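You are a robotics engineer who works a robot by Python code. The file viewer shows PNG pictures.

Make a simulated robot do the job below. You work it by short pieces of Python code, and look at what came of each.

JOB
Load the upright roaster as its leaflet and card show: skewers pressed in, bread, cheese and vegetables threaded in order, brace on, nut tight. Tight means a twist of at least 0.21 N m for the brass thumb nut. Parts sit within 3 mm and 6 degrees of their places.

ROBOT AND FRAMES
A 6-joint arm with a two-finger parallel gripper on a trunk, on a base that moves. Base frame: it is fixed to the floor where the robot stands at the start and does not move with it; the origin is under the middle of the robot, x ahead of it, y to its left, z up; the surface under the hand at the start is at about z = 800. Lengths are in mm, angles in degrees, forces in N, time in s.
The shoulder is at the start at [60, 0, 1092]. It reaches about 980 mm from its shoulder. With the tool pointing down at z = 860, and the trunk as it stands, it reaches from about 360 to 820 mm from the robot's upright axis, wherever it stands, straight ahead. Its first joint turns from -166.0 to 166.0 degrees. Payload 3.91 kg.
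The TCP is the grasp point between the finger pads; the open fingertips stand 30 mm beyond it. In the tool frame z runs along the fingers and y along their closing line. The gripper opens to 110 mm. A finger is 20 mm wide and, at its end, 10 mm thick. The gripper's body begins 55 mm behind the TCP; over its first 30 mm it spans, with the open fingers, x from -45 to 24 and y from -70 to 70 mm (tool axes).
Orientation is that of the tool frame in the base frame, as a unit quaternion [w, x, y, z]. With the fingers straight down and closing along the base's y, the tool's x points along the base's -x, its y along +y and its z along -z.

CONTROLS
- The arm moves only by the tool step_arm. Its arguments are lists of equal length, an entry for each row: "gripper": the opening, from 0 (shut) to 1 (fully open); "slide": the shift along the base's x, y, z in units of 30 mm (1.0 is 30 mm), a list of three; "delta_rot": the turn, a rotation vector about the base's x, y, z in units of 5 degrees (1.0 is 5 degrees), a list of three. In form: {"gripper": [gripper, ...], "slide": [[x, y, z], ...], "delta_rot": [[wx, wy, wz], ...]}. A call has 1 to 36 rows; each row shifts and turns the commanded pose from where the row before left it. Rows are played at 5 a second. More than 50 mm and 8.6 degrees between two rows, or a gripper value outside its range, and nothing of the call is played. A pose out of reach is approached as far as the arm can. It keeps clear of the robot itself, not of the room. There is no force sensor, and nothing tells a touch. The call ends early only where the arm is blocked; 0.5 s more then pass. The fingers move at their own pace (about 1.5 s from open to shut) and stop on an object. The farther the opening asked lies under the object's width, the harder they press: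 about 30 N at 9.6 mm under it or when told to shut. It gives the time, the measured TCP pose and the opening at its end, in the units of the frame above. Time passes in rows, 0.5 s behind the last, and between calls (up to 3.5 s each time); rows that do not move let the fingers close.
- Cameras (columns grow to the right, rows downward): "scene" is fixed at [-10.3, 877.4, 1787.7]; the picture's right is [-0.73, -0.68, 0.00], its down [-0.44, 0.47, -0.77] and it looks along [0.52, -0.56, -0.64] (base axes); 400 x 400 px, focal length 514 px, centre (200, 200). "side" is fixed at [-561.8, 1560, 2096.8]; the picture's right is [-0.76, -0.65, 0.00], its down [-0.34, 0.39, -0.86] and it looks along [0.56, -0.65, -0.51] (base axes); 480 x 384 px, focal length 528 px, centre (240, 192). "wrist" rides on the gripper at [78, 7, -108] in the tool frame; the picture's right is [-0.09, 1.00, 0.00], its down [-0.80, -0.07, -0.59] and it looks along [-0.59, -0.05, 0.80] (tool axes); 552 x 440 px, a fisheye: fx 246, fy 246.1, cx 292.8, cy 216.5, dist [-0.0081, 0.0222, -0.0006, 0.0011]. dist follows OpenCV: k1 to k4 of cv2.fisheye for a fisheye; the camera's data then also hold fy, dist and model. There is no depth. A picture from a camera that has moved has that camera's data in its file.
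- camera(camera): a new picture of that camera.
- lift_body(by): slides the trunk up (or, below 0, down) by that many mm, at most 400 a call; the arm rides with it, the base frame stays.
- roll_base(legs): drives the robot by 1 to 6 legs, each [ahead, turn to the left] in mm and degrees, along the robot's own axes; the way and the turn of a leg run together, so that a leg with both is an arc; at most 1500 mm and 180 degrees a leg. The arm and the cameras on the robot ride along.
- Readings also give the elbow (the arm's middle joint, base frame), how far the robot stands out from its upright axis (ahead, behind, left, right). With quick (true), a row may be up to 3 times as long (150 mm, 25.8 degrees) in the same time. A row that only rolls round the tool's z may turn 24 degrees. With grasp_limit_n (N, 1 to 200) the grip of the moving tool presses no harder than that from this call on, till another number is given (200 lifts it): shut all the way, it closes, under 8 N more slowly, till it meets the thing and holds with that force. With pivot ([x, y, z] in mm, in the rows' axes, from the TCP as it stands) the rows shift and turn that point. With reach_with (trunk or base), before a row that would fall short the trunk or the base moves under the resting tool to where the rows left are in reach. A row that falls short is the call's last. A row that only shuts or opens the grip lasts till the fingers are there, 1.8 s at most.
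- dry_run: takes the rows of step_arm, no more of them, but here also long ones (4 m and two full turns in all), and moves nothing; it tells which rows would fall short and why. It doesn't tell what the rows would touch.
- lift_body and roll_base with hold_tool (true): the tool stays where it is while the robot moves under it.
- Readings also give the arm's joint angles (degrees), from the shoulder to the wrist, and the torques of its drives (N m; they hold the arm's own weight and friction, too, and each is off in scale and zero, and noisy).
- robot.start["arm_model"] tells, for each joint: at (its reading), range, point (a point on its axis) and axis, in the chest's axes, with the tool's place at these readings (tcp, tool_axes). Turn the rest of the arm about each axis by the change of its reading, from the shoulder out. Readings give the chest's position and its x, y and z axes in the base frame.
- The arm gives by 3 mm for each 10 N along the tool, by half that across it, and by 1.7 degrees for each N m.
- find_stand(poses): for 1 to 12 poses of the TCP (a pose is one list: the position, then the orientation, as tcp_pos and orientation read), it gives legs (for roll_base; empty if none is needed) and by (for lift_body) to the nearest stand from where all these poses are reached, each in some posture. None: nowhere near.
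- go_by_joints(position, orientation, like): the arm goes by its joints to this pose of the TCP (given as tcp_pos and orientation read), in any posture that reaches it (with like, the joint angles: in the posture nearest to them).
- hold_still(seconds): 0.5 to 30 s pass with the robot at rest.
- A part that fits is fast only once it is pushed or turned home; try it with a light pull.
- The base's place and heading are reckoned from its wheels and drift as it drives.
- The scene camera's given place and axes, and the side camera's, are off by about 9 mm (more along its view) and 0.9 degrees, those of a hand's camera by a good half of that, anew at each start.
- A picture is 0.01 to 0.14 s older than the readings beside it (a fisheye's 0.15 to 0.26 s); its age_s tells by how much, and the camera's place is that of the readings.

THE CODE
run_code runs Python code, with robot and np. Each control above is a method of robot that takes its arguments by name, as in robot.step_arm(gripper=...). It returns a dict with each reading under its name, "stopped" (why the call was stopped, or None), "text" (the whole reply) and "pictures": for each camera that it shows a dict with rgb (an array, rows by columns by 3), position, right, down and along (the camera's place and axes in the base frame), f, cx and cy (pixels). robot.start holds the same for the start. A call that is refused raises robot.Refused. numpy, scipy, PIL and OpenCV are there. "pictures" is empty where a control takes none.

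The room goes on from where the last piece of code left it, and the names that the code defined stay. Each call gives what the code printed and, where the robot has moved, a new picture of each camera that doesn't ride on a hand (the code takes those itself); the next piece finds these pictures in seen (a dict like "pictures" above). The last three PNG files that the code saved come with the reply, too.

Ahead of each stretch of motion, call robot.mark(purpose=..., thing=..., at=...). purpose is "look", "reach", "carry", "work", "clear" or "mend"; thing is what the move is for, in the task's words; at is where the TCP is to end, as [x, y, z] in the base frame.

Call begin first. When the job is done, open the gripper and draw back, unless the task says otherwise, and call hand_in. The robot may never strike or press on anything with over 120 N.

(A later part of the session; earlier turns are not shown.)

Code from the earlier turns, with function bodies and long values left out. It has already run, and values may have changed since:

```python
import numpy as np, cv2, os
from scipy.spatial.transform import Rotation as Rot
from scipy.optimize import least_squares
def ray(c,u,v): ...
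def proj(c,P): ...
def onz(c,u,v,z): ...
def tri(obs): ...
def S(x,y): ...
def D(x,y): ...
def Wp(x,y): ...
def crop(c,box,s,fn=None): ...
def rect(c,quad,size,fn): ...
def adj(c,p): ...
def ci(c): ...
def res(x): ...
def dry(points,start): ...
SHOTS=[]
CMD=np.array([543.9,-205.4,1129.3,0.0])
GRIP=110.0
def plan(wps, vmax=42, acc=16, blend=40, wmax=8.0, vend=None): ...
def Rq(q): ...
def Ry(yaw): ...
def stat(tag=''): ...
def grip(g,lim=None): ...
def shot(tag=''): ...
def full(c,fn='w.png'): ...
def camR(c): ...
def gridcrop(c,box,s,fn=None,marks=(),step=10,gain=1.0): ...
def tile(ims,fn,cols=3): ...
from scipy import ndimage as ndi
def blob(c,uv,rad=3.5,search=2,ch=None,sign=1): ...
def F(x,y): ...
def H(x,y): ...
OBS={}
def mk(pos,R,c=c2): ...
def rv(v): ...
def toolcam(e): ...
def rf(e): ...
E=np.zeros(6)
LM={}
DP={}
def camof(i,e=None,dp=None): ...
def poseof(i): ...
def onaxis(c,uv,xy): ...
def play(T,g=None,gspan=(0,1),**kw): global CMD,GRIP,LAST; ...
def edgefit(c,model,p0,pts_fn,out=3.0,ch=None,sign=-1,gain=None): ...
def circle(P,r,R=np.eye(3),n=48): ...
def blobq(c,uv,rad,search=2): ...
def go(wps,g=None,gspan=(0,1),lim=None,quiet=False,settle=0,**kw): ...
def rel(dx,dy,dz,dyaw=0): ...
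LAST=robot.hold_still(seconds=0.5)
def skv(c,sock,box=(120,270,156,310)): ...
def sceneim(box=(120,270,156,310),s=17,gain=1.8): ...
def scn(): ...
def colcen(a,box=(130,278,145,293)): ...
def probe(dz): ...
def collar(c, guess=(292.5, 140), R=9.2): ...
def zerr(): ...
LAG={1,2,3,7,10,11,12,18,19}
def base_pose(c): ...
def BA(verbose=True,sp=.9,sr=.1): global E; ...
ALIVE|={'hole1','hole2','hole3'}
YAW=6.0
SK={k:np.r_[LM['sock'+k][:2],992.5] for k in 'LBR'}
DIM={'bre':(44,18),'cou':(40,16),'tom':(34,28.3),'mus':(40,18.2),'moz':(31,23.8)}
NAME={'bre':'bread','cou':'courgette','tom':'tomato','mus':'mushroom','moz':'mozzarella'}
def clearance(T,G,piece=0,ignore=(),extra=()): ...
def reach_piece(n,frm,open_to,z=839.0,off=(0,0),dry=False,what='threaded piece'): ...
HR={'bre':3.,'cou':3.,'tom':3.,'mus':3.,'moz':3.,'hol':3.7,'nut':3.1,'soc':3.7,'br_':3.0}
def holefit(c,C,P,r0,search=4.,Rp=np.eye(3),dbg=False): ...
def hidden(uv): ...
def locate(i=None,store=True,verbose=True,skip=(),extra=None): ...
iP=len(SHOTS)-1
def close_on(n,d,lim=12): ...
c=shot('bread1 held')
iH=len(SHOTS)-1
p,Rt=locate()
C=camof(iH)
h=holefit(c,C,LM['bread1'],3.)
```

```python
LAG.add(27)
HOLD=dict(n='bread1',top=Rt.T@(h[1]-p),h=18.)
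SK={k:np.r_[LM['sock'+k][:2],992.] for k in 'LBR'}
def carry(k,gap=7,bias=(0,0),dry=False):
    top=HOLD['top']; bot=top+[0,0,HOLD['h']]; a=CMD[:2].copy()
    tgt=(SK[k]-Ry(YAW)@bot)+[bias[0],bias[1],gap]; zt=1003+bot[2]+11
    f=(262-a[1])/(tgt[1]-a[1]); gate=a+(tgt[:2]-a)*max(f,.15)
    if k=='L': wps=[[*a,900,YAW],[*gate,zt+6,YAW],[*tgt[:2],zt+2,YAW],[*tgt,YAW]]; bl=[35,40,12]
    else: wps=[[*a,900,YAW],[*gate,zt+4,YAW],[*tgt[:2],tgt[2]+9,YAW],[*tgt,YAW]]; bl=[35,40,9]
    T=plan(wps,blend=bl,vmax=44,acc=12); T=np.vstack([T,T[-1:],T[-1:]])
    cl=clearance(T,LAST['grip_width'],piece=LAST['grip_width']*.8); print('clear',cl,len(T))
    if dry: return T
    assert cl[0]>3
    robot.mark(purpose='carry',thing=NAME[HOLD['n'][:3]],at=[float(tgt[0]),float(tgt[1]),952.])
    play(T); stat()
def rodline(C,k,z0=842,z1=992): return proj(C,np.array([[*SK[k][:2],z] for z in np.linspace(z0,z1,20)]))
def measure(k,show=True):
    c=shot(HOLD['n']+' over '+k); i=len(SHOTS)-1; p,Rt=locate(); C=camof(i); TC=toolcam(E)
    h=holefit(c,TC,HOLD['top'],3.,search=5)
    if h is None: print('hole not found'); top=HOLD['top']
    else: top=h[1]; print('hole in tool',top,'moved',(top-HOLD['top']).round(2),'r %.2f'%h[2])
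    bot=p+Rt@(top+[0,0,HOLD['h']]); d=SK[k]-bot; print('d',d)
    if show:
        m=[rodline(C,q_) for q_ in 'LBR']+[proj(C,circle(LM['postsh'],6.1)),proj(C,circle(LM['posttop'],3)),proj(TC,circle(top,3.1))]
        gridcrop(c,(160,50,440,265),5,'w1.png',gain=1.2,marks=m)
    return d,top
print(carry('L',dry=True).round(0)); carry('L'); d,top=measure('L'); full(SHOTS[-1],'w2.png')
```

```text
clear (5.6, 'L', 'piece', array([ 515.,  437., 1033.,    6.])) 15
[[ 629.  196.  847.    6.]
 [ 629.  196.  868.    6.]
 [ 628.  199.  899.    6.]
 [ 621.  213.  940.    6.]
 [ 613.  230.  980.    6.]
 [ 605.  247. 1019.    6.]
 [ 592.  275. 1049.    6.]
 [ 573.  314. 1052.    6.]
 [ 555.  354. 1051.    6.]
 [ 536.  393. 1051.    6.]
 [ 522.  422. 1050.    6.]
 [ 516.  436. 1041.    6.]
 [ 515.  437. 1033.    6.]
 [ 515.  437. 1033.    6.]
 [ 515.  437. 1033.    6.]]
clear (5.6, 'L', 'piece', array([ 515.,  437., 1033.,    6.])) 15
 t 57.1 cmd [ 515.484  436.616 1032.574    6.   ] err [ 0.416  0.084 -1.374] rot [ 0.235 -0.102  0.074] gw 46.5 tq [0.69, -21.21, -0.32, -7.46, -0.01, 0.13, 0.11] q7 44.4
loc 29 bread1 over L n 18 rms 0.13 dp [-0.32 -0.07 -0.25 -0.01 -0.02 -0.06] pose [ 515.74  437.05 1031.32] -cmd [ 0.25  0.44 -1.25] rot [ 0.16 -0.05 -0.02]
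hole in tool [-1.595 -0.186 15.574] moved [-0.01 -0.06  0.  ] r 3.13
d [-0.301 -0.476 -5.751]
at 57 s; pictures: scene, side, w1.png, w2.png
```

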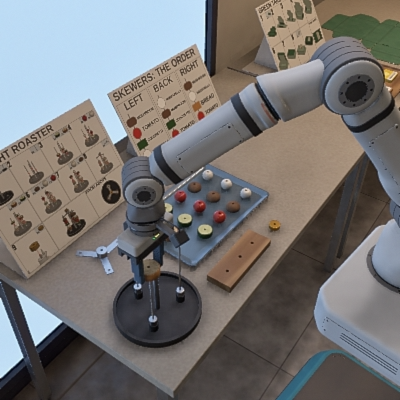

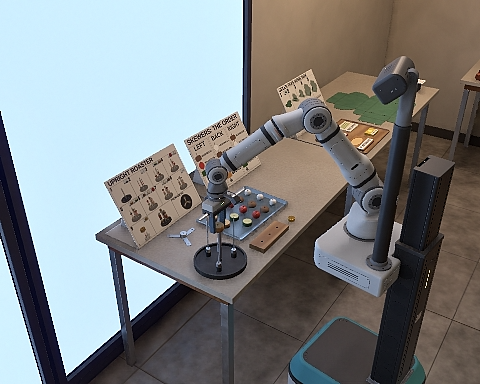

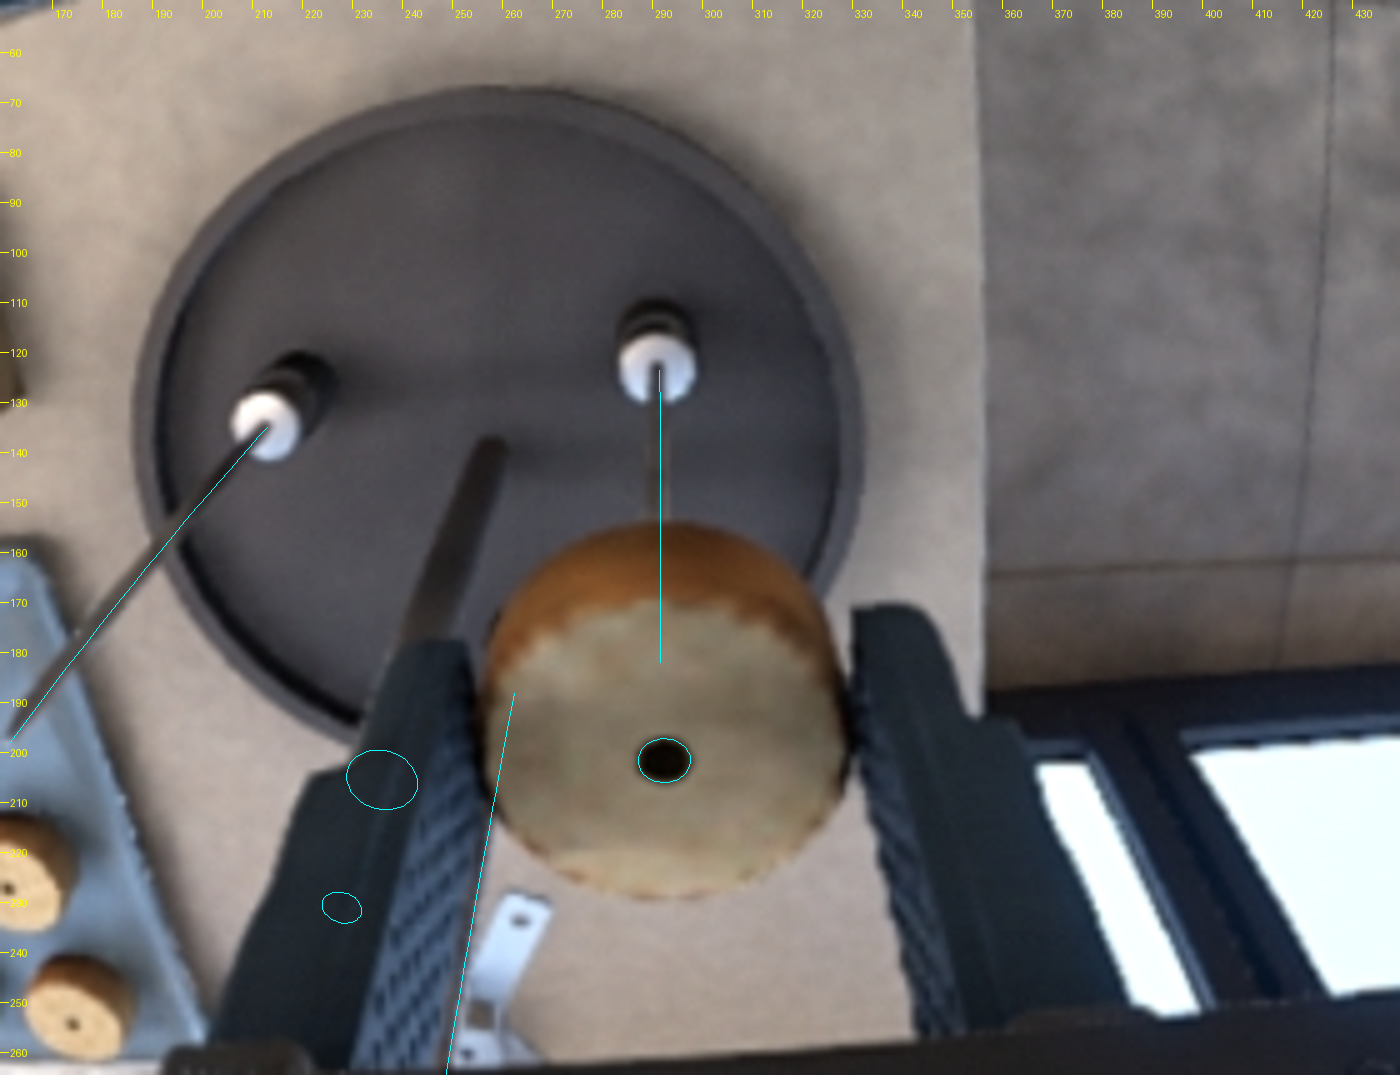

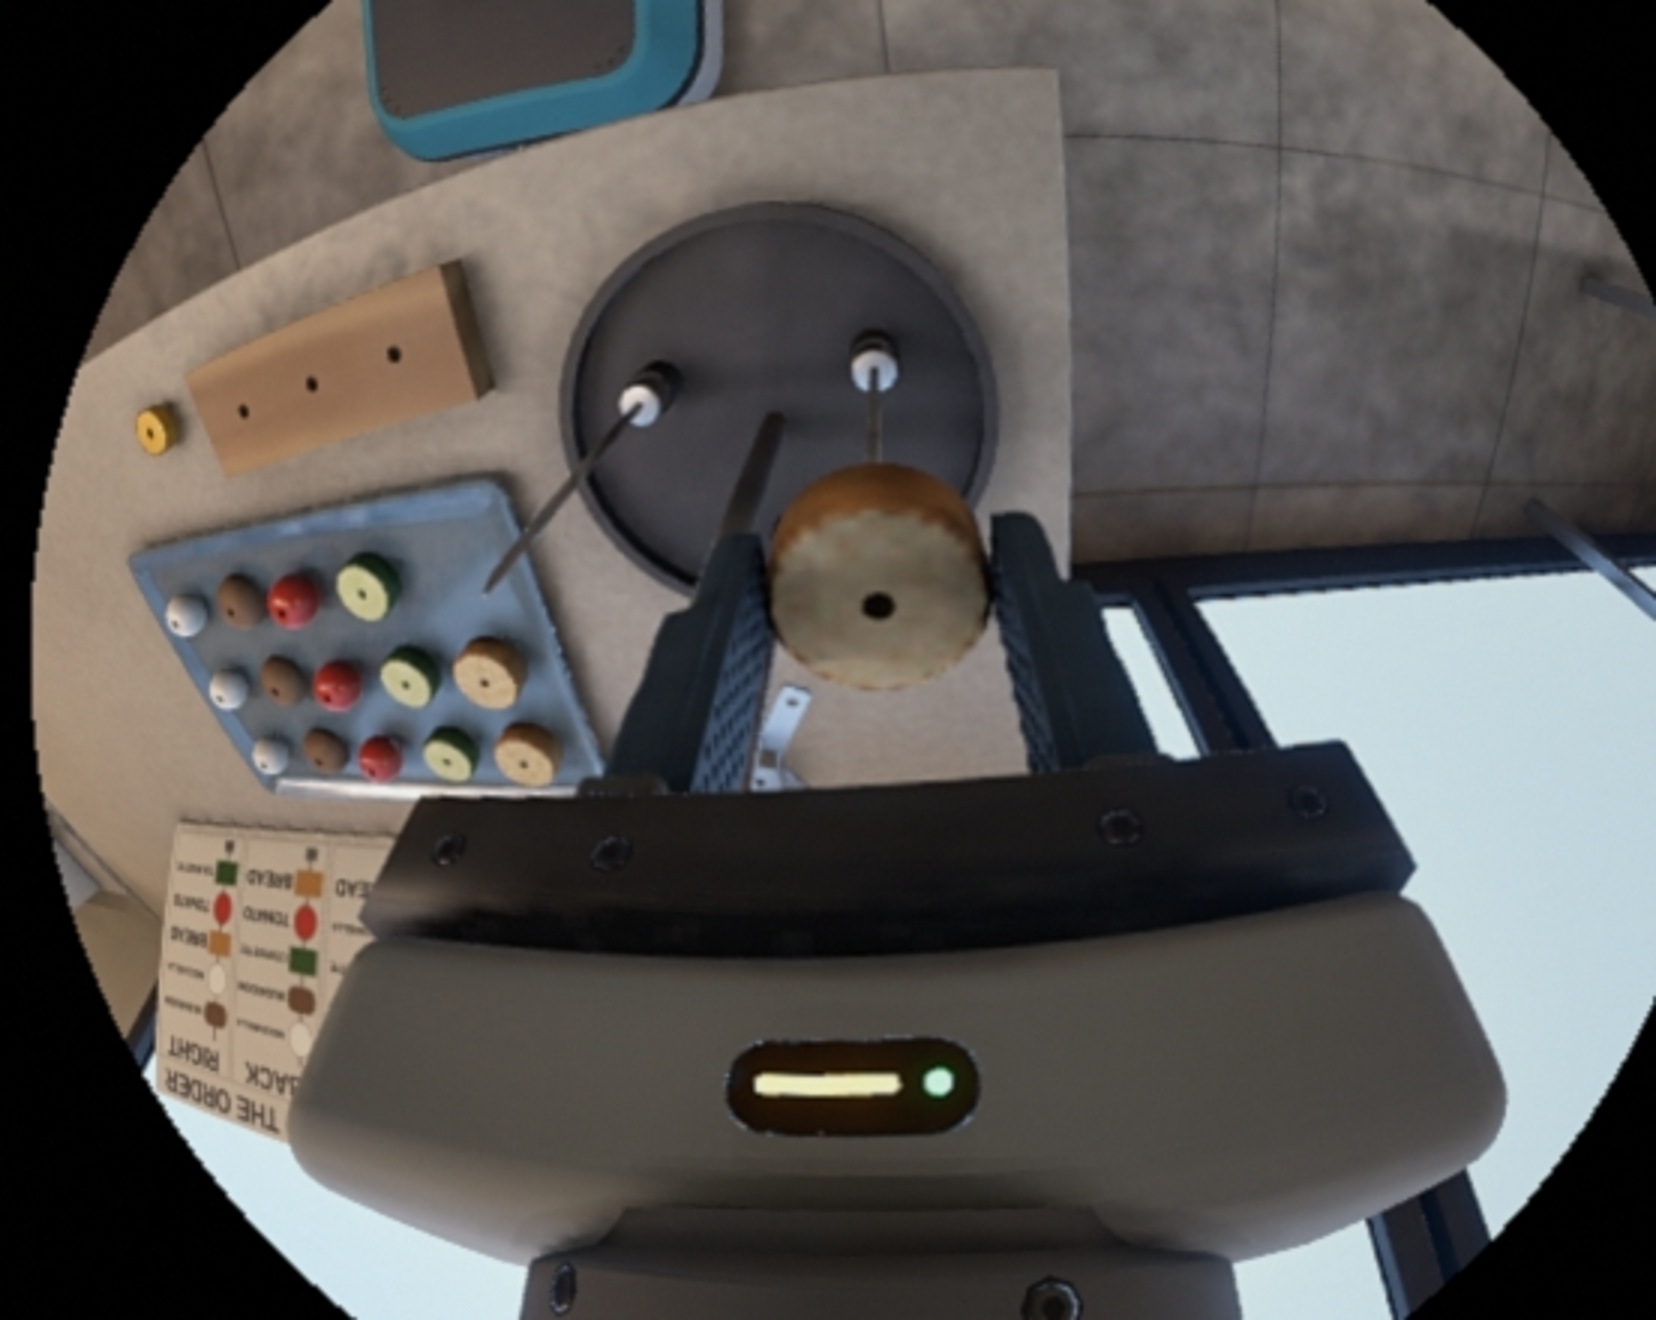

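```python
robot.mark(purpose='work',thing='bread',at=[515,436,952])
go([rel(-.4,-.6,-3),rel(-.4,-.6,-27)],vmax=9,acc=4,blend=3,settle=1)
d,top=measure('L')
gridcrop(SHOTS[-1],(265,175,320,230),16,'w2.png',gain=1.3,marks=[rodline(camof(len(SHOTS)-1),'L',985,992)])
```

```text
n=6 t 58.4 cmd [ 515.084  436.016 1005.574    6.   ] err [ 1.116 -0.016 -1.074] rot [ 0.235 -0.102  0.074] gw 46.5 tq [0.52, -21.13, -0.53, -7.06, 0.0, -0.08, 0.06] q7 44.3
loc 30 bread1 over L n 16 rms 0.16 dp [ 0.29 -0.76  1.82 -0.11 -0.   -0.  ] pose [ 515.68  435.76 1006.15] -cmd [ 0.59 -0.26  0.58] rot [ 0.1  -0.07  0.01]
hole in tool [-1.606 -0.154 15.574] moved [-0.02 -0.02  0.  ] r 3.17
d [-0.259  0.821 19.417]
at 58 s; pictures: scene, side, w1.png, w2.png
```

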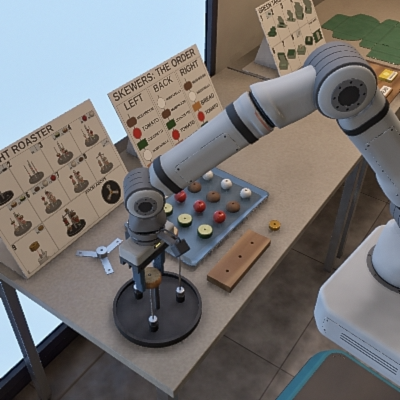

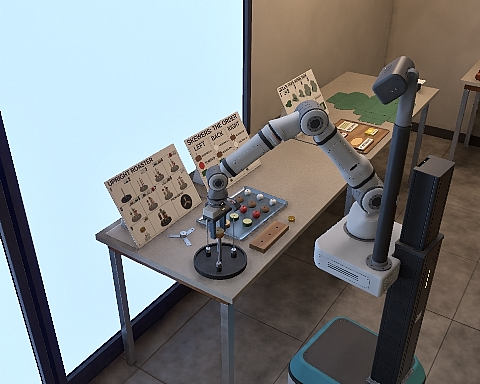

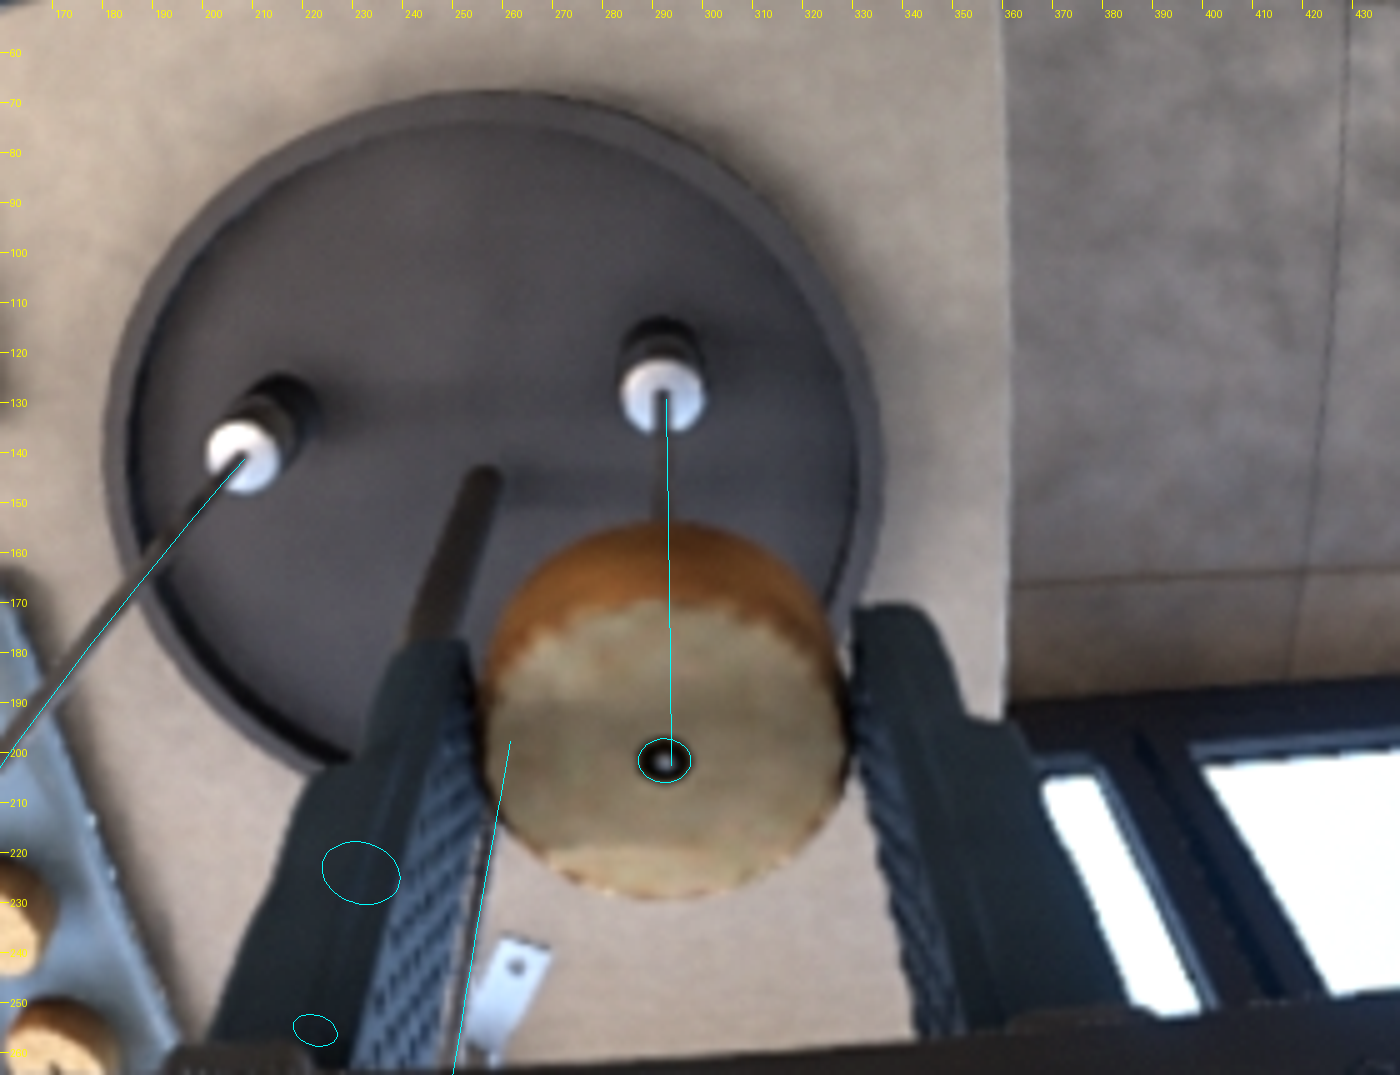

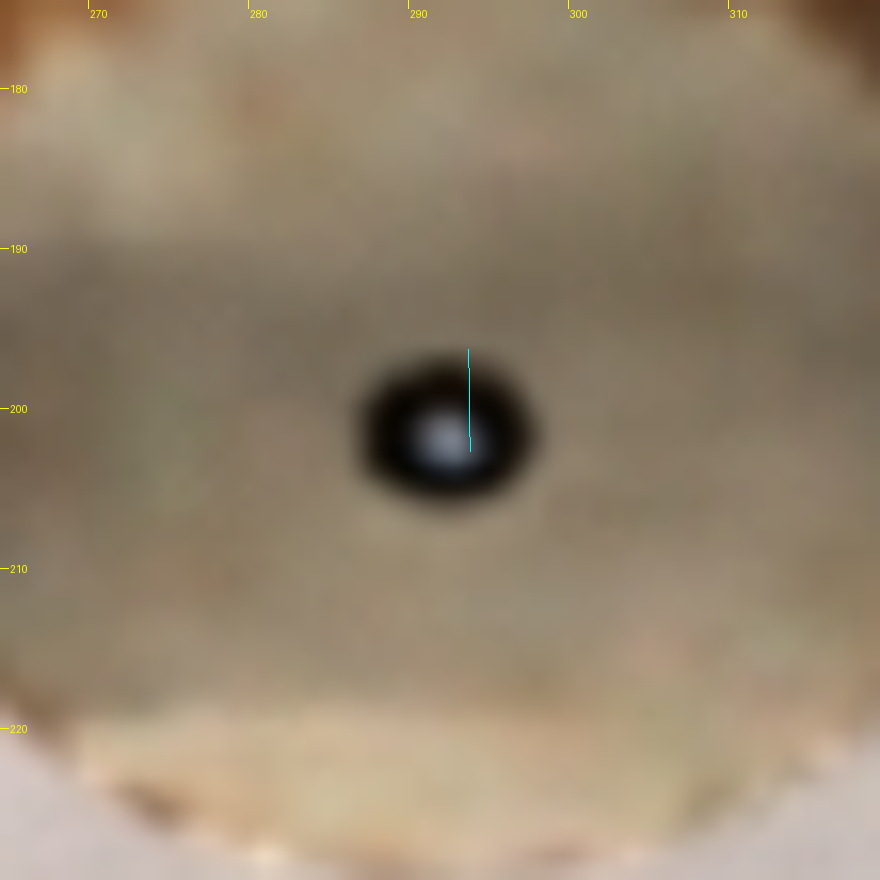

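```python
OBS[(30,'tipL')]=np.array([292.5,202.0]); OBS[(29,'tipR')]=np.array(F(486,592))+.2; OBS[(29,'colR')]=np.array(F(639,405))+.2; OBS[(29,'colL')]=np.array(F(874,369))+.2
OBS[(30,'colL')]=np.array([160+664/5-.5,50+396/5-.5]); OBS[(30,'colR')]=np.array([160+242/5-.5,50+457/5-.5]); LM['tipR']=SK['R'].copy(); LM['tipL']=SK['L'].copy(); LM['colR']=LM['sockR']+[0,0,14.3]
go([[CMD[0],CMD[1],953,YAW]],vmax=24,acc=9)
robot.mark(purpose='clear',thing='bread',at=[515,436,1045])
grip(58)
c=shot('bread1 released'); full(c,'w2.png')
sceneim((105,225,205,345),10,1.4).save('w1.png')
```

```text
n=5 t 59.8 cmd [515.084 436.016 953.      6.   ] err [-0.184 -1.516 -0.4  ] rot [ 0.12  -0.108  0.074] gw 46.5 tq [0.35, -21.73, 0.09, -6.82, 0.01, -0.04, 0.14] q7 44.3
grip t 60.3 cmd [515.084 436.016 953.      6.   ] err [-0.084 -1.516 -0.6  ] rot [0.229 0.012 0.074] gw 57.9 tq [0.6, -22.05, 0.06, -6.76, 0.0, 0.02, 0.11] q7 44.3
at 60 s; pictures: scene, side, w2.png, w1.png
```

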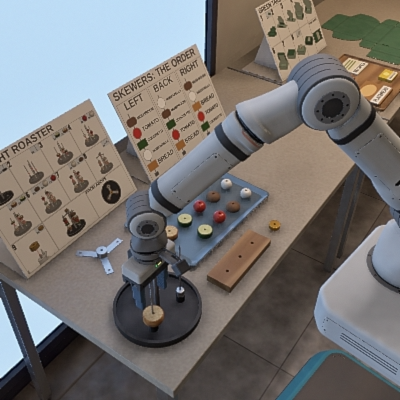

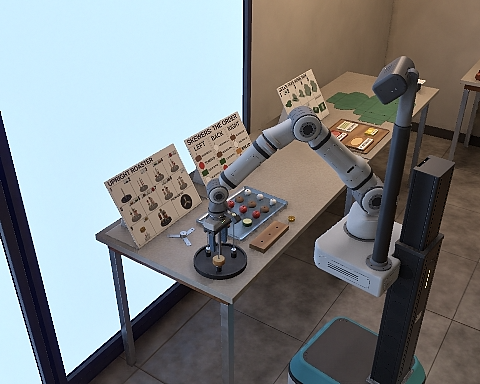

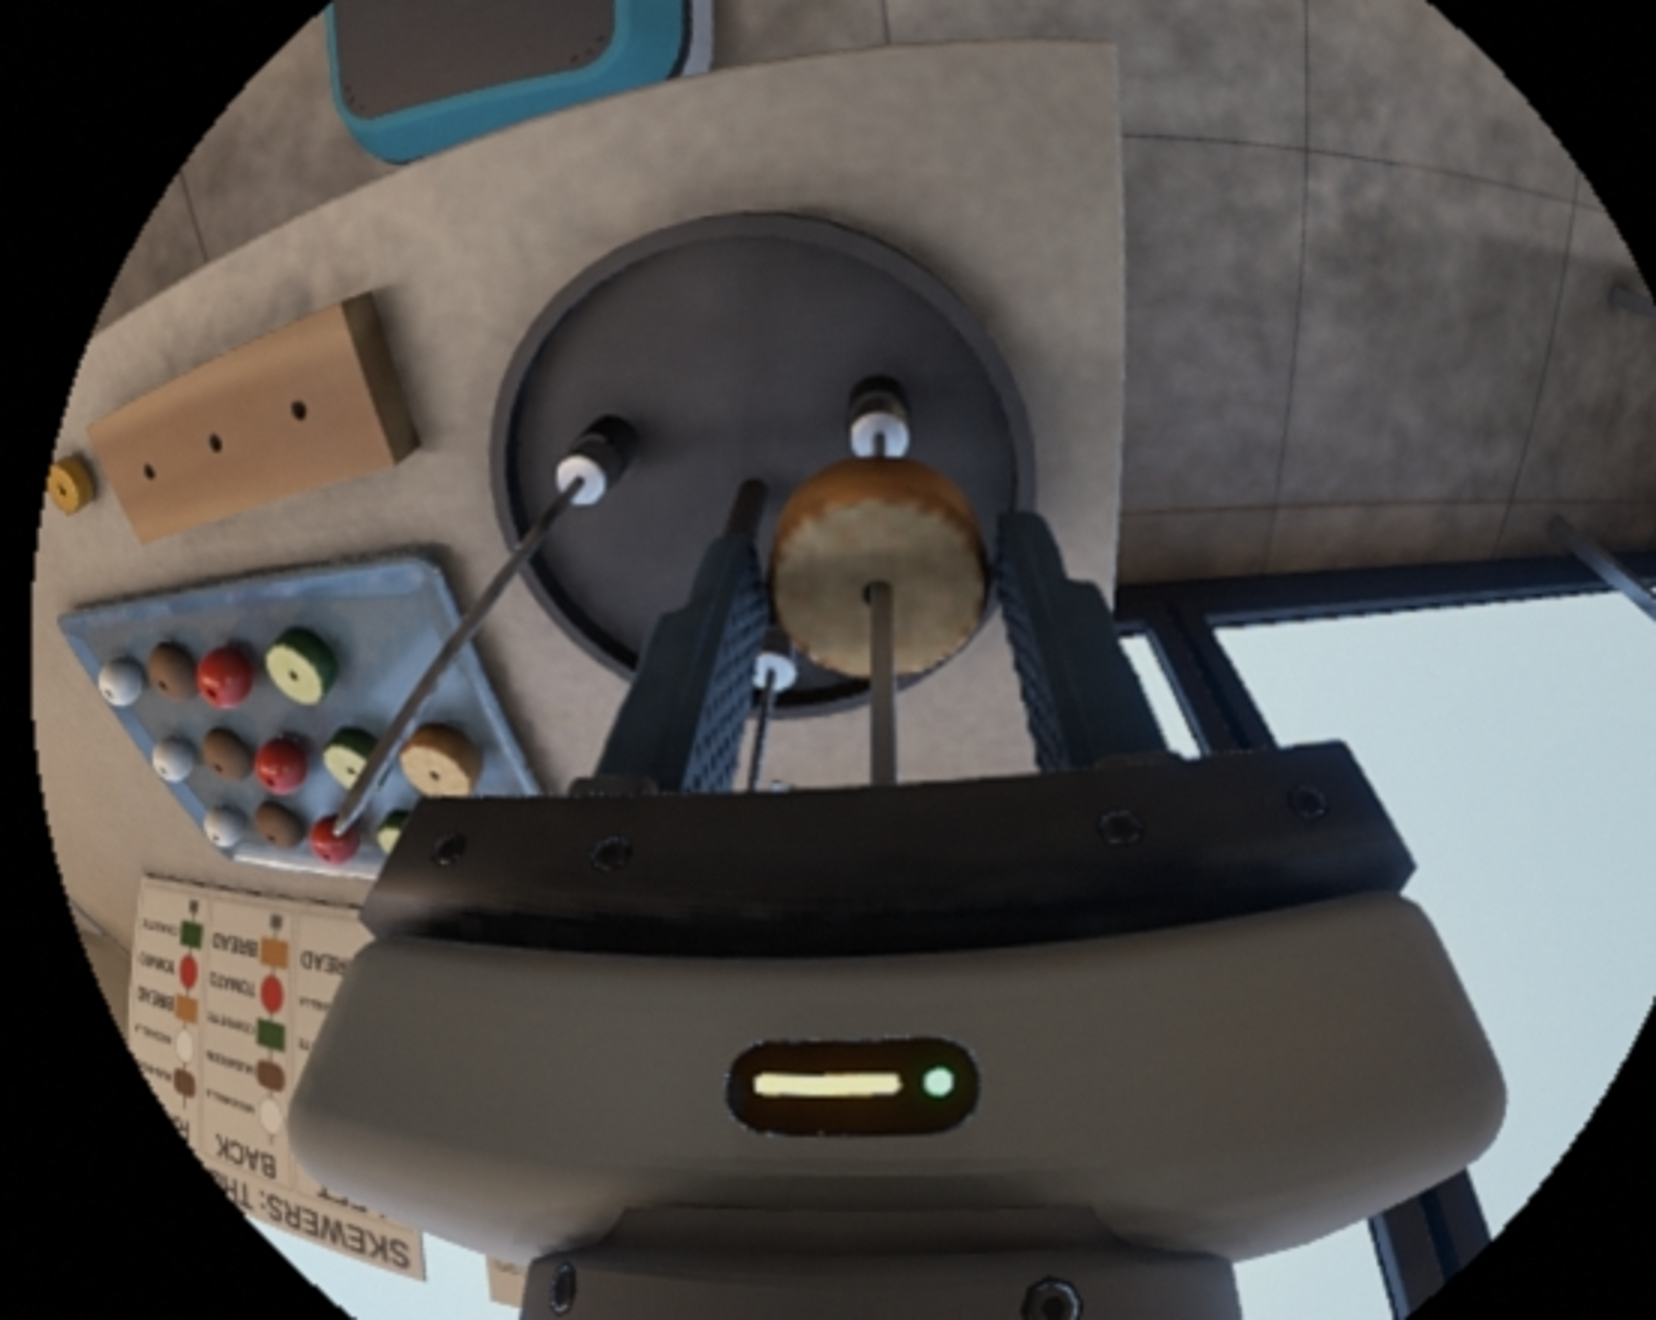

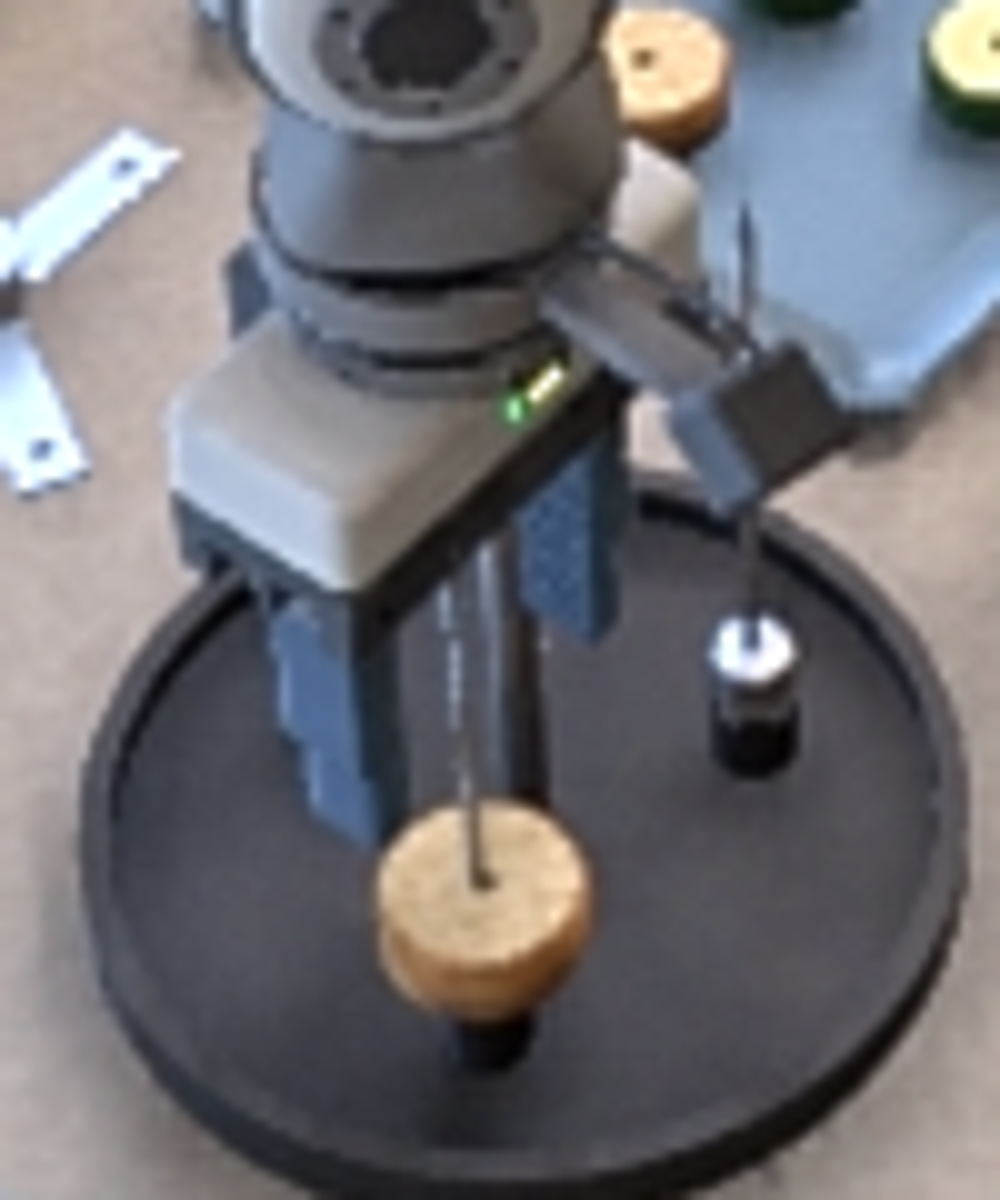

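```python
LAG.add(30); LAG.add(31)
locate(31,verbose=False); OBS[(31,'tipR')]=np.array(F(338,830))+.2; OBS[(31,'colR')]=np.array(F(581,480))+.2; OBS[(31,'colL')]=np.array(F(880,431))+.2;OBS[(31,'colB')]=np.array(F(771,668))+.2
LAG.discard(31)
BA(verbose=4)
RIM=dict(r=92.,zt=819.,zb=801.7)
def rimpts(c,C,cen,search=5):
    g=c['rgb'].astype(float).mean(2); out=[]
    for an in np.radians(np.arange(0,360,4)):
        n=np.array([np.cos(an),np.sin(an),0]); P=np.r_[cen[:2],0]+n*RIM['r']; f=(C['position']-P)[:2]@n[:2]
        if abs(f)<12: continue
        z=RIM['zb'] if f>0 else RIM['zt']; r=np.arange(-search,search,.2); W=P+[0,0,z]+r[:,None]*n; uv=proj(C,W)
        if uv[:,0].min()<15 or uv[:,0].max()>545 or uv[:,1].min()<3 or hidden(uv[0]) or hidden(uv[-1]) or np.hypot(*(uv[-1]-[292.8,216.5]))>270: continue
        pr=ndi.map_coordinates(g,[uv[:,1],uv[:,0]],order=1); lo=pr[:8].mean(); hi=pr[-6:].mean()
        if hi<85 or lo>75 or hi-lo<40: continue
        gr=ndi.gaussian_filter1d(pr,2.5,order=1); k=gr.argmax()
        if k<3 or k>len(r)-4: continue
        out.append((an,f>0,proj(C,P+[0,0,z]+r[k]*n)))
    return out
def rimres(C,pts_,cen,r,zt,zb): return np.array([np.linalg.norm(onz(C,*uv,zb if b else zt)[:2]-cen)-r for an,b,uv in pts_])
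CEN=np.mean([LM['sock'+k] for k in 'LBR'],0)
ids=[3,7,13,20,21,24,25,29,30,31]
for it in range(2):
    RP={i:rimpts(SHOTS[i],camof(i),CEN,8 if it==0 else 4) for i in ids}; CS={i:camof(i) for i in ids}
    s=least_squares(lambda v:np.concatenate([rimres(CS[i],RP[i],v[:2],*v[2:]) for i in ids]),[*CEN[:2],RIM['r'],RIM['zt'],RIM['zb']],loss='cauchy',f_scale=.4)
    RIM.update(r=s.x[2],zt=s.x[3],zb=s.x[4]); print(s.x,CEN,np.median(np.abs(s.fun)))
RC=s.x[:2].copy()
def rimoff(i):
    C=camof(i); P=rimpts(SHOTS[i],C,RC,5)
    if len(P)<20: return np.zeros(2),0
    s=least_squares(lambda v:rimres(C,P,v,RIM['r'],RIM['zt'],RIM['zb']),RC,loss='cauchy',f_scale=.3); return s.x-RC,len(P)
for i in ids: print(i,*rimoff(i))
```

```text
E [ 0.549  0.021  1.046 -0.032 -0.154  0.079] sd [0.456 0.214 0.743 0.057 0.065 0.078] fing [-0.496  0.715] rms 0.475990310180528
28 bread1 held dp [-0.56 -0.44  0.41  0.01 -0.01 -0.02] pose-cmd [-0.76 -1.88 -0.63] [ 0.18  0.02 -0.02] rms 0.05 []
29 bread1 over L dp [-0.09 -0.09  0.1   0.01  0.02 -0.08] pose-cmd [ 0.49  0.42 -0.9 ] [ 0.18 -0.02 -0.04] rms 0.12 []
30 bread1 over L dp [ 0.4  -0.42  1.86 -0.16  0.06 -0.01] pose-cmd [0.71 0.09 0.61] [ 0.05 -0.01  0.01] rms 0.12 []
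31 bread1 released dp [ 0.29  0.33  0.28 -0.03 -0.03 -0.06] pose-cmd [ 0.49 -0.61 -0.2 ] [ 0.11  0.03 -0.04] rms 0.26 ['colL']
nut [513.  -23.6 813.5]; moz1 [650.  -68.8 828.7]; moz2 [719.8 -63.4 828.7]; moz3 [789.5 -58.3 828.7]; mush1 [644.8  -2.9 822.9]; tom1 [639.7  63.  832.9]; tom2 [709.6  68.2 832.9]; cour1 [634.6 128.9 820.9]; cour2 [704.7 134.2 820.9]; cour3 [774.6 139.4 820.8]; bread1 [629.7 194.7 823. ]; bread2 [699.5 200.  822.9]; bread3 [769.5 205.2 822.9]; mush2 [714.6   2.5 822.9]; mush3 [784.7   7.5 822.8]; tom3 [779.5  73.7 832.9]; sockR [529.2 336.5 826.1]; sockL [516.9 436.3 826.3]; sockB [609.1 397.1 826.3]; tip3 [496.8 200.9 986.9]; col3 [496.8 200.9 834.9]; col2 [504.1 141.4 834.6]; col1 [511.5  81.7 834.2]; tip2 [504.1 141.5 985.6]; tip1 [511.5  81.7 984.9]; posttop [ 551.7  390.  1002.9]; postsh [551.7 390.  969.7]; hole3 [496.9 200.8 819.9]; hole2 [504.1 141.4 820. ]; hole1 [511.4  81.7 819.8]; colL [516.8 436.3 839.8]; colB [609.1 397.  840.7]; tipL [516.8 436.3 991.6]; tipR [529.2 336.6 992.1]; colR [529.2 336.5 842. ]
numpy/_core/fromnumeric.py:3860: RuntimeWarning: Mean of empty slice.
  return _methods._mean(a, axis=axis, dtype=dtype,
numpy/_core/_methods.py:144: RuntimeWarning: invalid value encountered in scalar divide
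  ret = ret.dtype.type(ret / rcount)
[551.716 389.985  92.    819.    801.7  ] [551.716 389.985 826.228] nan
[551.716 389.985  92.    819.    801.7  ] [551.716 389.985 826.228] nan
3 [0. 0.] 0
7 [0. 0.] 0
13 [0. 0.] 0
20 [0. 0.] 0
21 [0. 0.] 0
24 [0. 0.] 0
25 [0. 0.] 0
29 [0. 0.] 0
30 [0. 0.] 0
31 [0. 0.] 0
at 60 s; pictures: none, as the robot has not moved
```

```python
C=camof(29)
for uv in ((160+133/5,50+400/5),(160+863/5,50+420/5),(160+500/5,50+86/5)): print(np.linalg.norm(onz(C,*uv,819)[:2]-CEN[:2]),np.linalg.norm(onz(C,*uv,802)[:2]-CEN[:2]))
RIM['r']=104.
for it in range(3):
    RP={i:rimpts(SHOTS[i],camof(i),CEN,8 if it==0 else 4) for i in ids}; CS={i:camof(i) for i in ids}
    s=least_squares(lambda v:np.concatenate([rimres(CS[i],RP[i],v[:2],*v[2:]) for i in ids]),[*CEN[:2],RIM['r'],RIM['zt'],RIM['zb']],loss='cauchy',f_scale=.4)
    RIM.update(r=s.x[2],zt=s.x[3],zb=s.x[4]); print(s.x,CEN,np.median(np.abs(s.fun)))
RC=s.x[:2].copy()
for i in ids: print(i,*rimoff(i))
```

```text
102.86527695658879 109.39665903517337
103.44291901864929 105.8050865209123
104.01641831042471 103.34410282889456
[551.47  389.809 103.764 818.271 798.172] [551.716 389.985 826.228] 0.22894386627564245
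[551.507 389.791 103.724 818.326 798.612] [551.716 389.985 826.228] 0.21882458433049123
[551.503 389.79  103.729 818.325 798.526] [551.716 389.985 826.228] 0.20485003637909927
3 [0.141 0.145] 76
7 [0.072 0.308] 48
13 [0.096 0.166] 53
20 [-0.374 -0.105] 62
21 [ 0.005 -0.014] 47
24 [-0.19 -0.17] 46
25 [-0.277 -0.095] 45
29 [ 0.104 -0.065] 39
30 [-0.22  0.01] 24
31 [ 0.078 -0.069] 43
at 60 s; pictures: none, as the robot has not moved
```

```python
SK={k:np.r_[LM['sock'+k][:2],992.] for k in 'LBR'}; TRAY=804.9
DIM={'bre':(46,18),'cou':(41,16),'tom':(34,28),'mus':(40,18),'moz':(31,23.8)}
STACK={'L':858.5,'B':840.5,'R':840.5}; DONE={'L':['bread1'],'B':[],'R':[]}
def measure(k,show=True,fn='w1.png'):
    c=shot(HOLD['n']+' over '+k); i=len(SHOTS)-1; p,Rt=locate(); C=camof(i); TC=toolcam(E)
    h=holefit(c,TC,HOLD['top'],3.,search=5)
    if h is None: print('hole not found'); top=None
    else: top=h[1]
    ro,nr=rimoff(i); t_=HOLD['top'] if top is None else top
    bot=p+Rt@(t_+[0,0,HOLD['h']]); d=SK[k]+np.r_[ro,0]-bot; print('  hole in tool',t_.round(2),'moved',(t_-HOLD['top']).round(2),'rim',ro.round(2),nr,'d',d.round(2))
    if show:
        m=[rodline(C,q_,STACK[q_]) for q_ in 'LBR']+[proj(C,circle(LM['postsh'],6.1)),proj(C,circle(LM['posttop'],3)),proj(TC,circle(t_,3.1))]
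        gridcrop(c,(190,50,410,265),5,fn,gain=1.2,marks=m)
    return d,top
def grab(n,lim=12,show='w3.png'):
    c=shot('at '+n); i=len(SHOTS)-1; LAG.add(i); p,Rt=locate(); C=camof(i)
    h=holefit(c,C,LM[n],3.,search=5); P=LM[n] if h is None else h[1]; d=Rt.T@(P-p); print('  piece in tool',d.round(2),h is not None)
    assert abs(d[1])<5 and abs(d[0])<6
    close_on(n,(d[0] if abs(d[0])>2.5 else 0,d[1]),lim); ALIVE.discard(n)
    c=shot(n+' held'); i=len(SHOTS)-1; p,Rt=locate(); C=camof(i)
    h=holefit(c,C,LM[n],3.,search=6); assert h is not None
    top=Rt.T@(h[1]-p); print('  held',top.round(2),'r %.2f'%h[2],'shift on tray',(h[1]-LM[n]).round(2),'gw',LAST['grip_width'])
    HOLD.clear(); HOLD.update(n=n,top=top,h=DIM[n[:3]][1],i=i)
    if show: gridcrop(c,(235,140,350,245),7,show,gain=1.2,marks=[proj(C,circle(h[1],3.1)),proj(C,circle(h[1]-[0,0,HOLD['h']/2],LAST['grip_width']/2))])
reach_piece('bread2','L',GRIP); grab('bread2'); carry('B'); d,top=measure('B')
```

```text
clear (5.1, 'post', 'body', array([515., 436., 953.,   6.])) 16
 t 63.7 cmd [699.509 200.011 839.      6.   ] err [-0.009  0.189 -1.   ] rot [0.229 0.012 0.074] gw 57.9 tq [0.67, -24.5, -0.03, -5.63, 0.06, -0.02, 0.18] q7 13.9
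loc 32 at bread2 n 2 rms 0.51 dp [-3.52 -0.03  1.22 -0.03 -0.01 -0.07] pose [696.75 199.83 839.91] -cmd [-2.76 -0.18  0.91] rot [ 0.1   0.03 -0.07]
  piece in tool [-2.77 -0.14 16.97] False
closed t 64.9 cmd [702.279 200.165 839.      6.   ] err [ 0.821  0.935 -1.2  ] rot [ 0.229  0.012 -0.041] gw 46.4 tq [0.3, -24.03, -0.15, -6.27, -0.04, -0.02, 0.18] q7 13.9
loc 33 bread2 held n 8 rms 0.11 dp [-0.46 -0.41  0.93  0.03  0.02 -0.01] pose [702.57 200.15 839.11] -cmd [ 0.29 -0.01  0.11] rot [ 0.13  0.12 -0.02]
  held [ 2.31 -0.11 16.17] r 3.22 shift on tray [ 0.74 -0.17  0.  ] gw 46.4
clear (6.2, 'B', 'piece', array([ 611.,  397., 1033.,    6.])) 14
 t 68.0 cmd [ 611.369  397.433 1033.173    6.   ] err [ 1.131 -0.133 -2.173] rot [ 0.229  0.012 -0.041] gw 46.4 tq [0.27, -22.42, 0.22, -7.79, 0.01, 0.1, 0.11] q7 34.9
loc 34 bread2 over B n 16 rms 0.12 dp [-0.3   0.19  0.83 -0.    0.02 -0.03] pose [ 611.93  397.49 1031.96] -cmd [ 0.56  0.06 -1.21] rot [ 0.11  0.14 -0.06]
  hole in tool [ 2.3  -0.1  16.17] moved [-0.01  0.    0.  ] rim [0.15 0.25] 42 d [-0.33  0.13 -5.8 ]
at 68 s; pictures: scene, side, w3.png, w1.png
```

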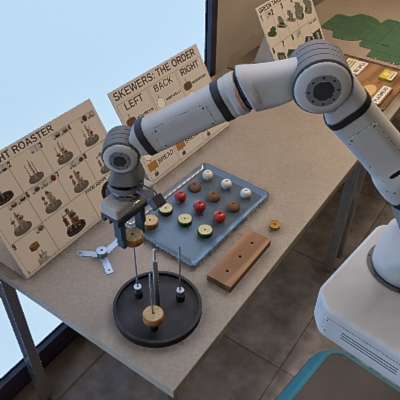

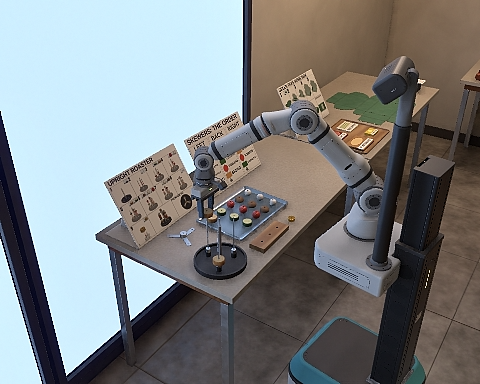

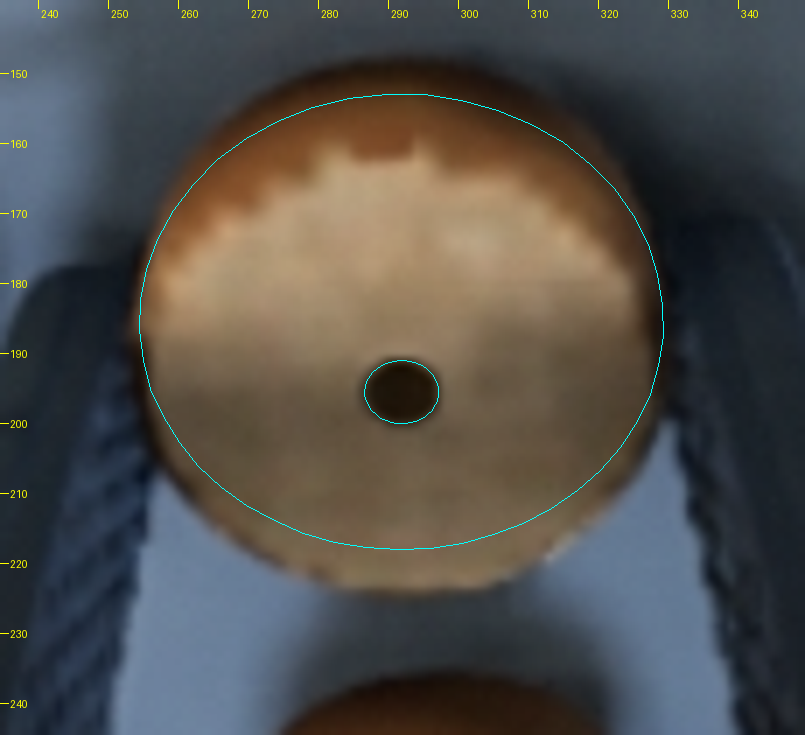

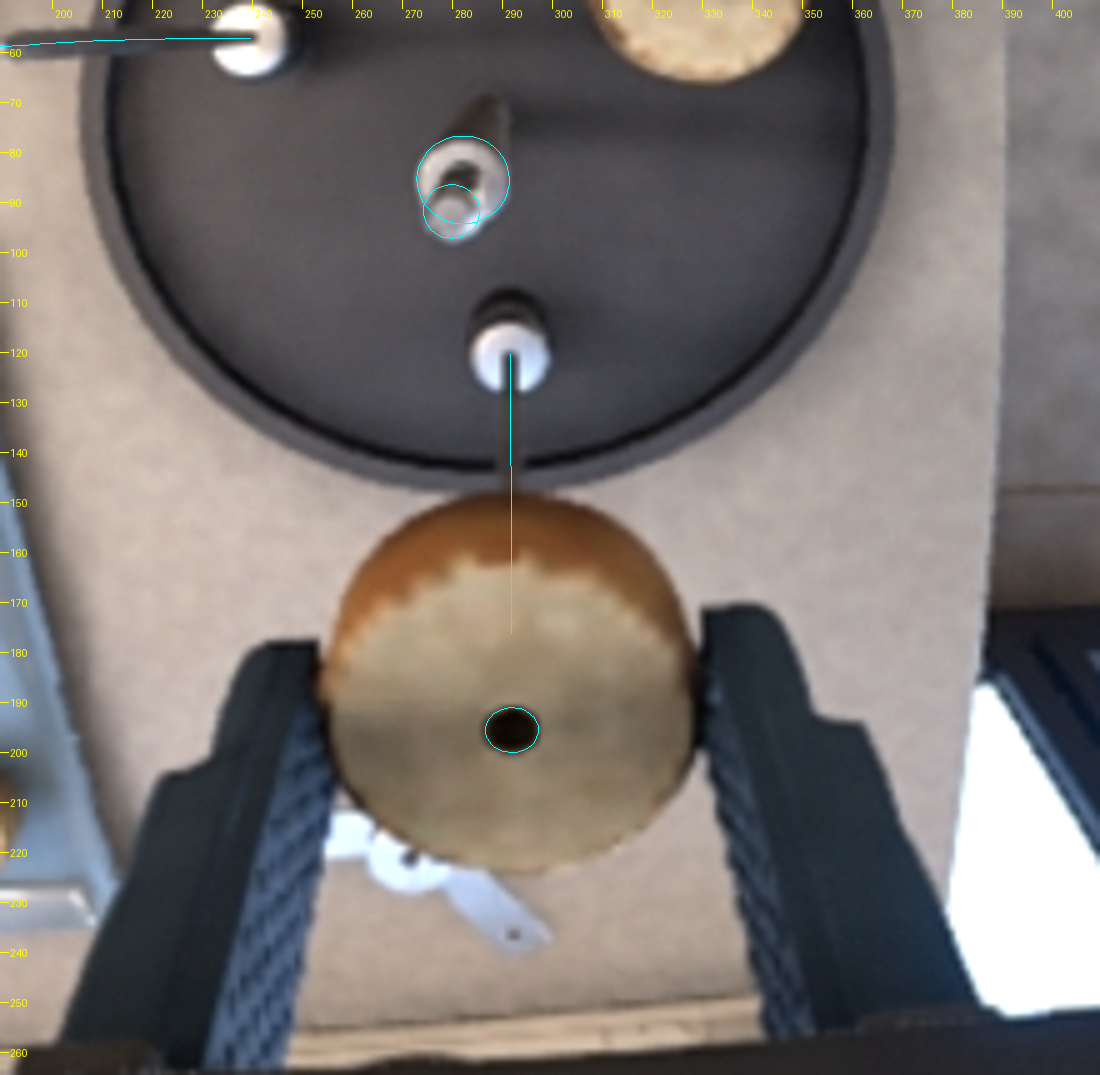

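```python
for k_ in [k_ for k_ in OBS if k_[0]==32]: OBS.pop(k_)
def thread(k,d):
    n=HOLD['n']; bot=HOLD['top'][2]+HOLD['h']; zmin=943.5 if k=='B' else 953.5
    zend=max(zmin,STACK[k]+bot+1.5)
    robot.mark(purpose='work',thing=NAME[n[:3]],at=[float(CMD[0]+d[0]),float(CMD[1]+d[1]),float(zend)])
    if np.hypot(*d[:2])>2.0:
        go([rel(d[0],d[1],-1)],vmax=5,acc=3,settle=2); d,top=measure(k); assert np.hypot(*d[:2])<2.0
    if np.hypot(*d[:2])<.5: d=np.r_[0,0,d[2]]
    go([rel(d[0],d[1],-1.5),rel(d[0],d[1],d[2]-11)],vmax=7,acc=3.5,blend=2,settle=1)
    c=shot(n+' entered'); LAG.add(len(SHOTS)-1); h=holefit(c,toolcam(E),HOLD['top'],3.,search=4)
    mv=None if h is None else h[1]-HOLD['top']; print('  entered: moved',None if mv is None else mv.round(2),'zerr %.1f'%zerr())
    gridcrop(c,(235,140,350,245),7,'w2.png',gain=1.2,marks=[proj(toolcam(E),circle(HOLD['top'],3.1))])
    assert mv is not None and np.linalg.norm(mv)<.7 and zerr()<2.2
    go([[CMD[0],CMD[1],zend,YAW]],vmax=24,acc=9)
    robot.mark(purpose='clear',thing=NAME[n[:3]],at=[float(CMD[0]),float(CMD[1]),1045.])
    w=LAST['grip_width']; play(CMD[None,:].copy(),[round(w+12)])
    STACK[k]+=HOLD['h']; DONE[k].append(n)
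def reach_piece(n,frm,z=839.3,dry=False):
    P=LM[n]; w=DIM[n[:3]][0]; tgt=P[:2]; a=CMD[:2].copy()
    f=(a[1]-262)/(a[1]-tgt[1]); gate=a+(tgt-a)*min(f,.85)
    zt=1052 if frm!='R' else 1046
    wps=[[*a,zt,CMD[3]],[*gate,zt-4,YAW],[*tgt,890 if f<.6 else 940,YAW],[*tgt,z,YAW]]
    T=plan(wps,blend=[22,45,30],vmax=44,acc=12)
    T=np.vstack([T,T[-1:],T[-1:]]); G=np.full(len(T),w+13.); k=np.argmax(T[:,2]>1030)+1; G[:k]=GRIP
    if abs(w+13-GRIP)<3.5: G[:]=GRIP
    cl=clearance(T,G); print('clear',cl,len(T))
    if dry: return T
    assert cl[0]>3
    robot.mark(purpose='reach',thing=NAME[n[:3]],at=[float(tgt[0]),float(tgt[1]),z])
    play(T,G); stat()
thread('B',d)
gridcrop(SHOTS[32],(100,100,450,300),4,'w3.png',marks=[proj(camof(32,dp=np.zeros(6)),LM[n]) for n in ALIVE|{'bread2'}])
sceneim((105,225,205,345),8,1.4).save('w1.png')
```

```text
n=5 t 69.1 cmd [ 611.369  397.433 1016.377    6.   ] err [ 0.131 -1.033 -1.577] rot [ 0.229  0.012 -0.041] gw 46.4 tq [0.34, -23.01, 0.23, -7.39, 0.01, -0.04, 0.0] q7 34.9
  entered: moved [ 0.   -0.01  0.  ] zerr -1.6
n=6 t 70.7 cmd [611.369 397.433 943.5     6.   ] err [-0.069 -0.033  0.   ] rot [ 0.229  0.012 -0.041] gw 46.4 tq [-1.28, -22.0, -0.02, -5.62, 0.35, 0.47, 0.11] q7 35.0
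at 71 s; pictures: scene, side, w2.png, w3.png, w1.png
```

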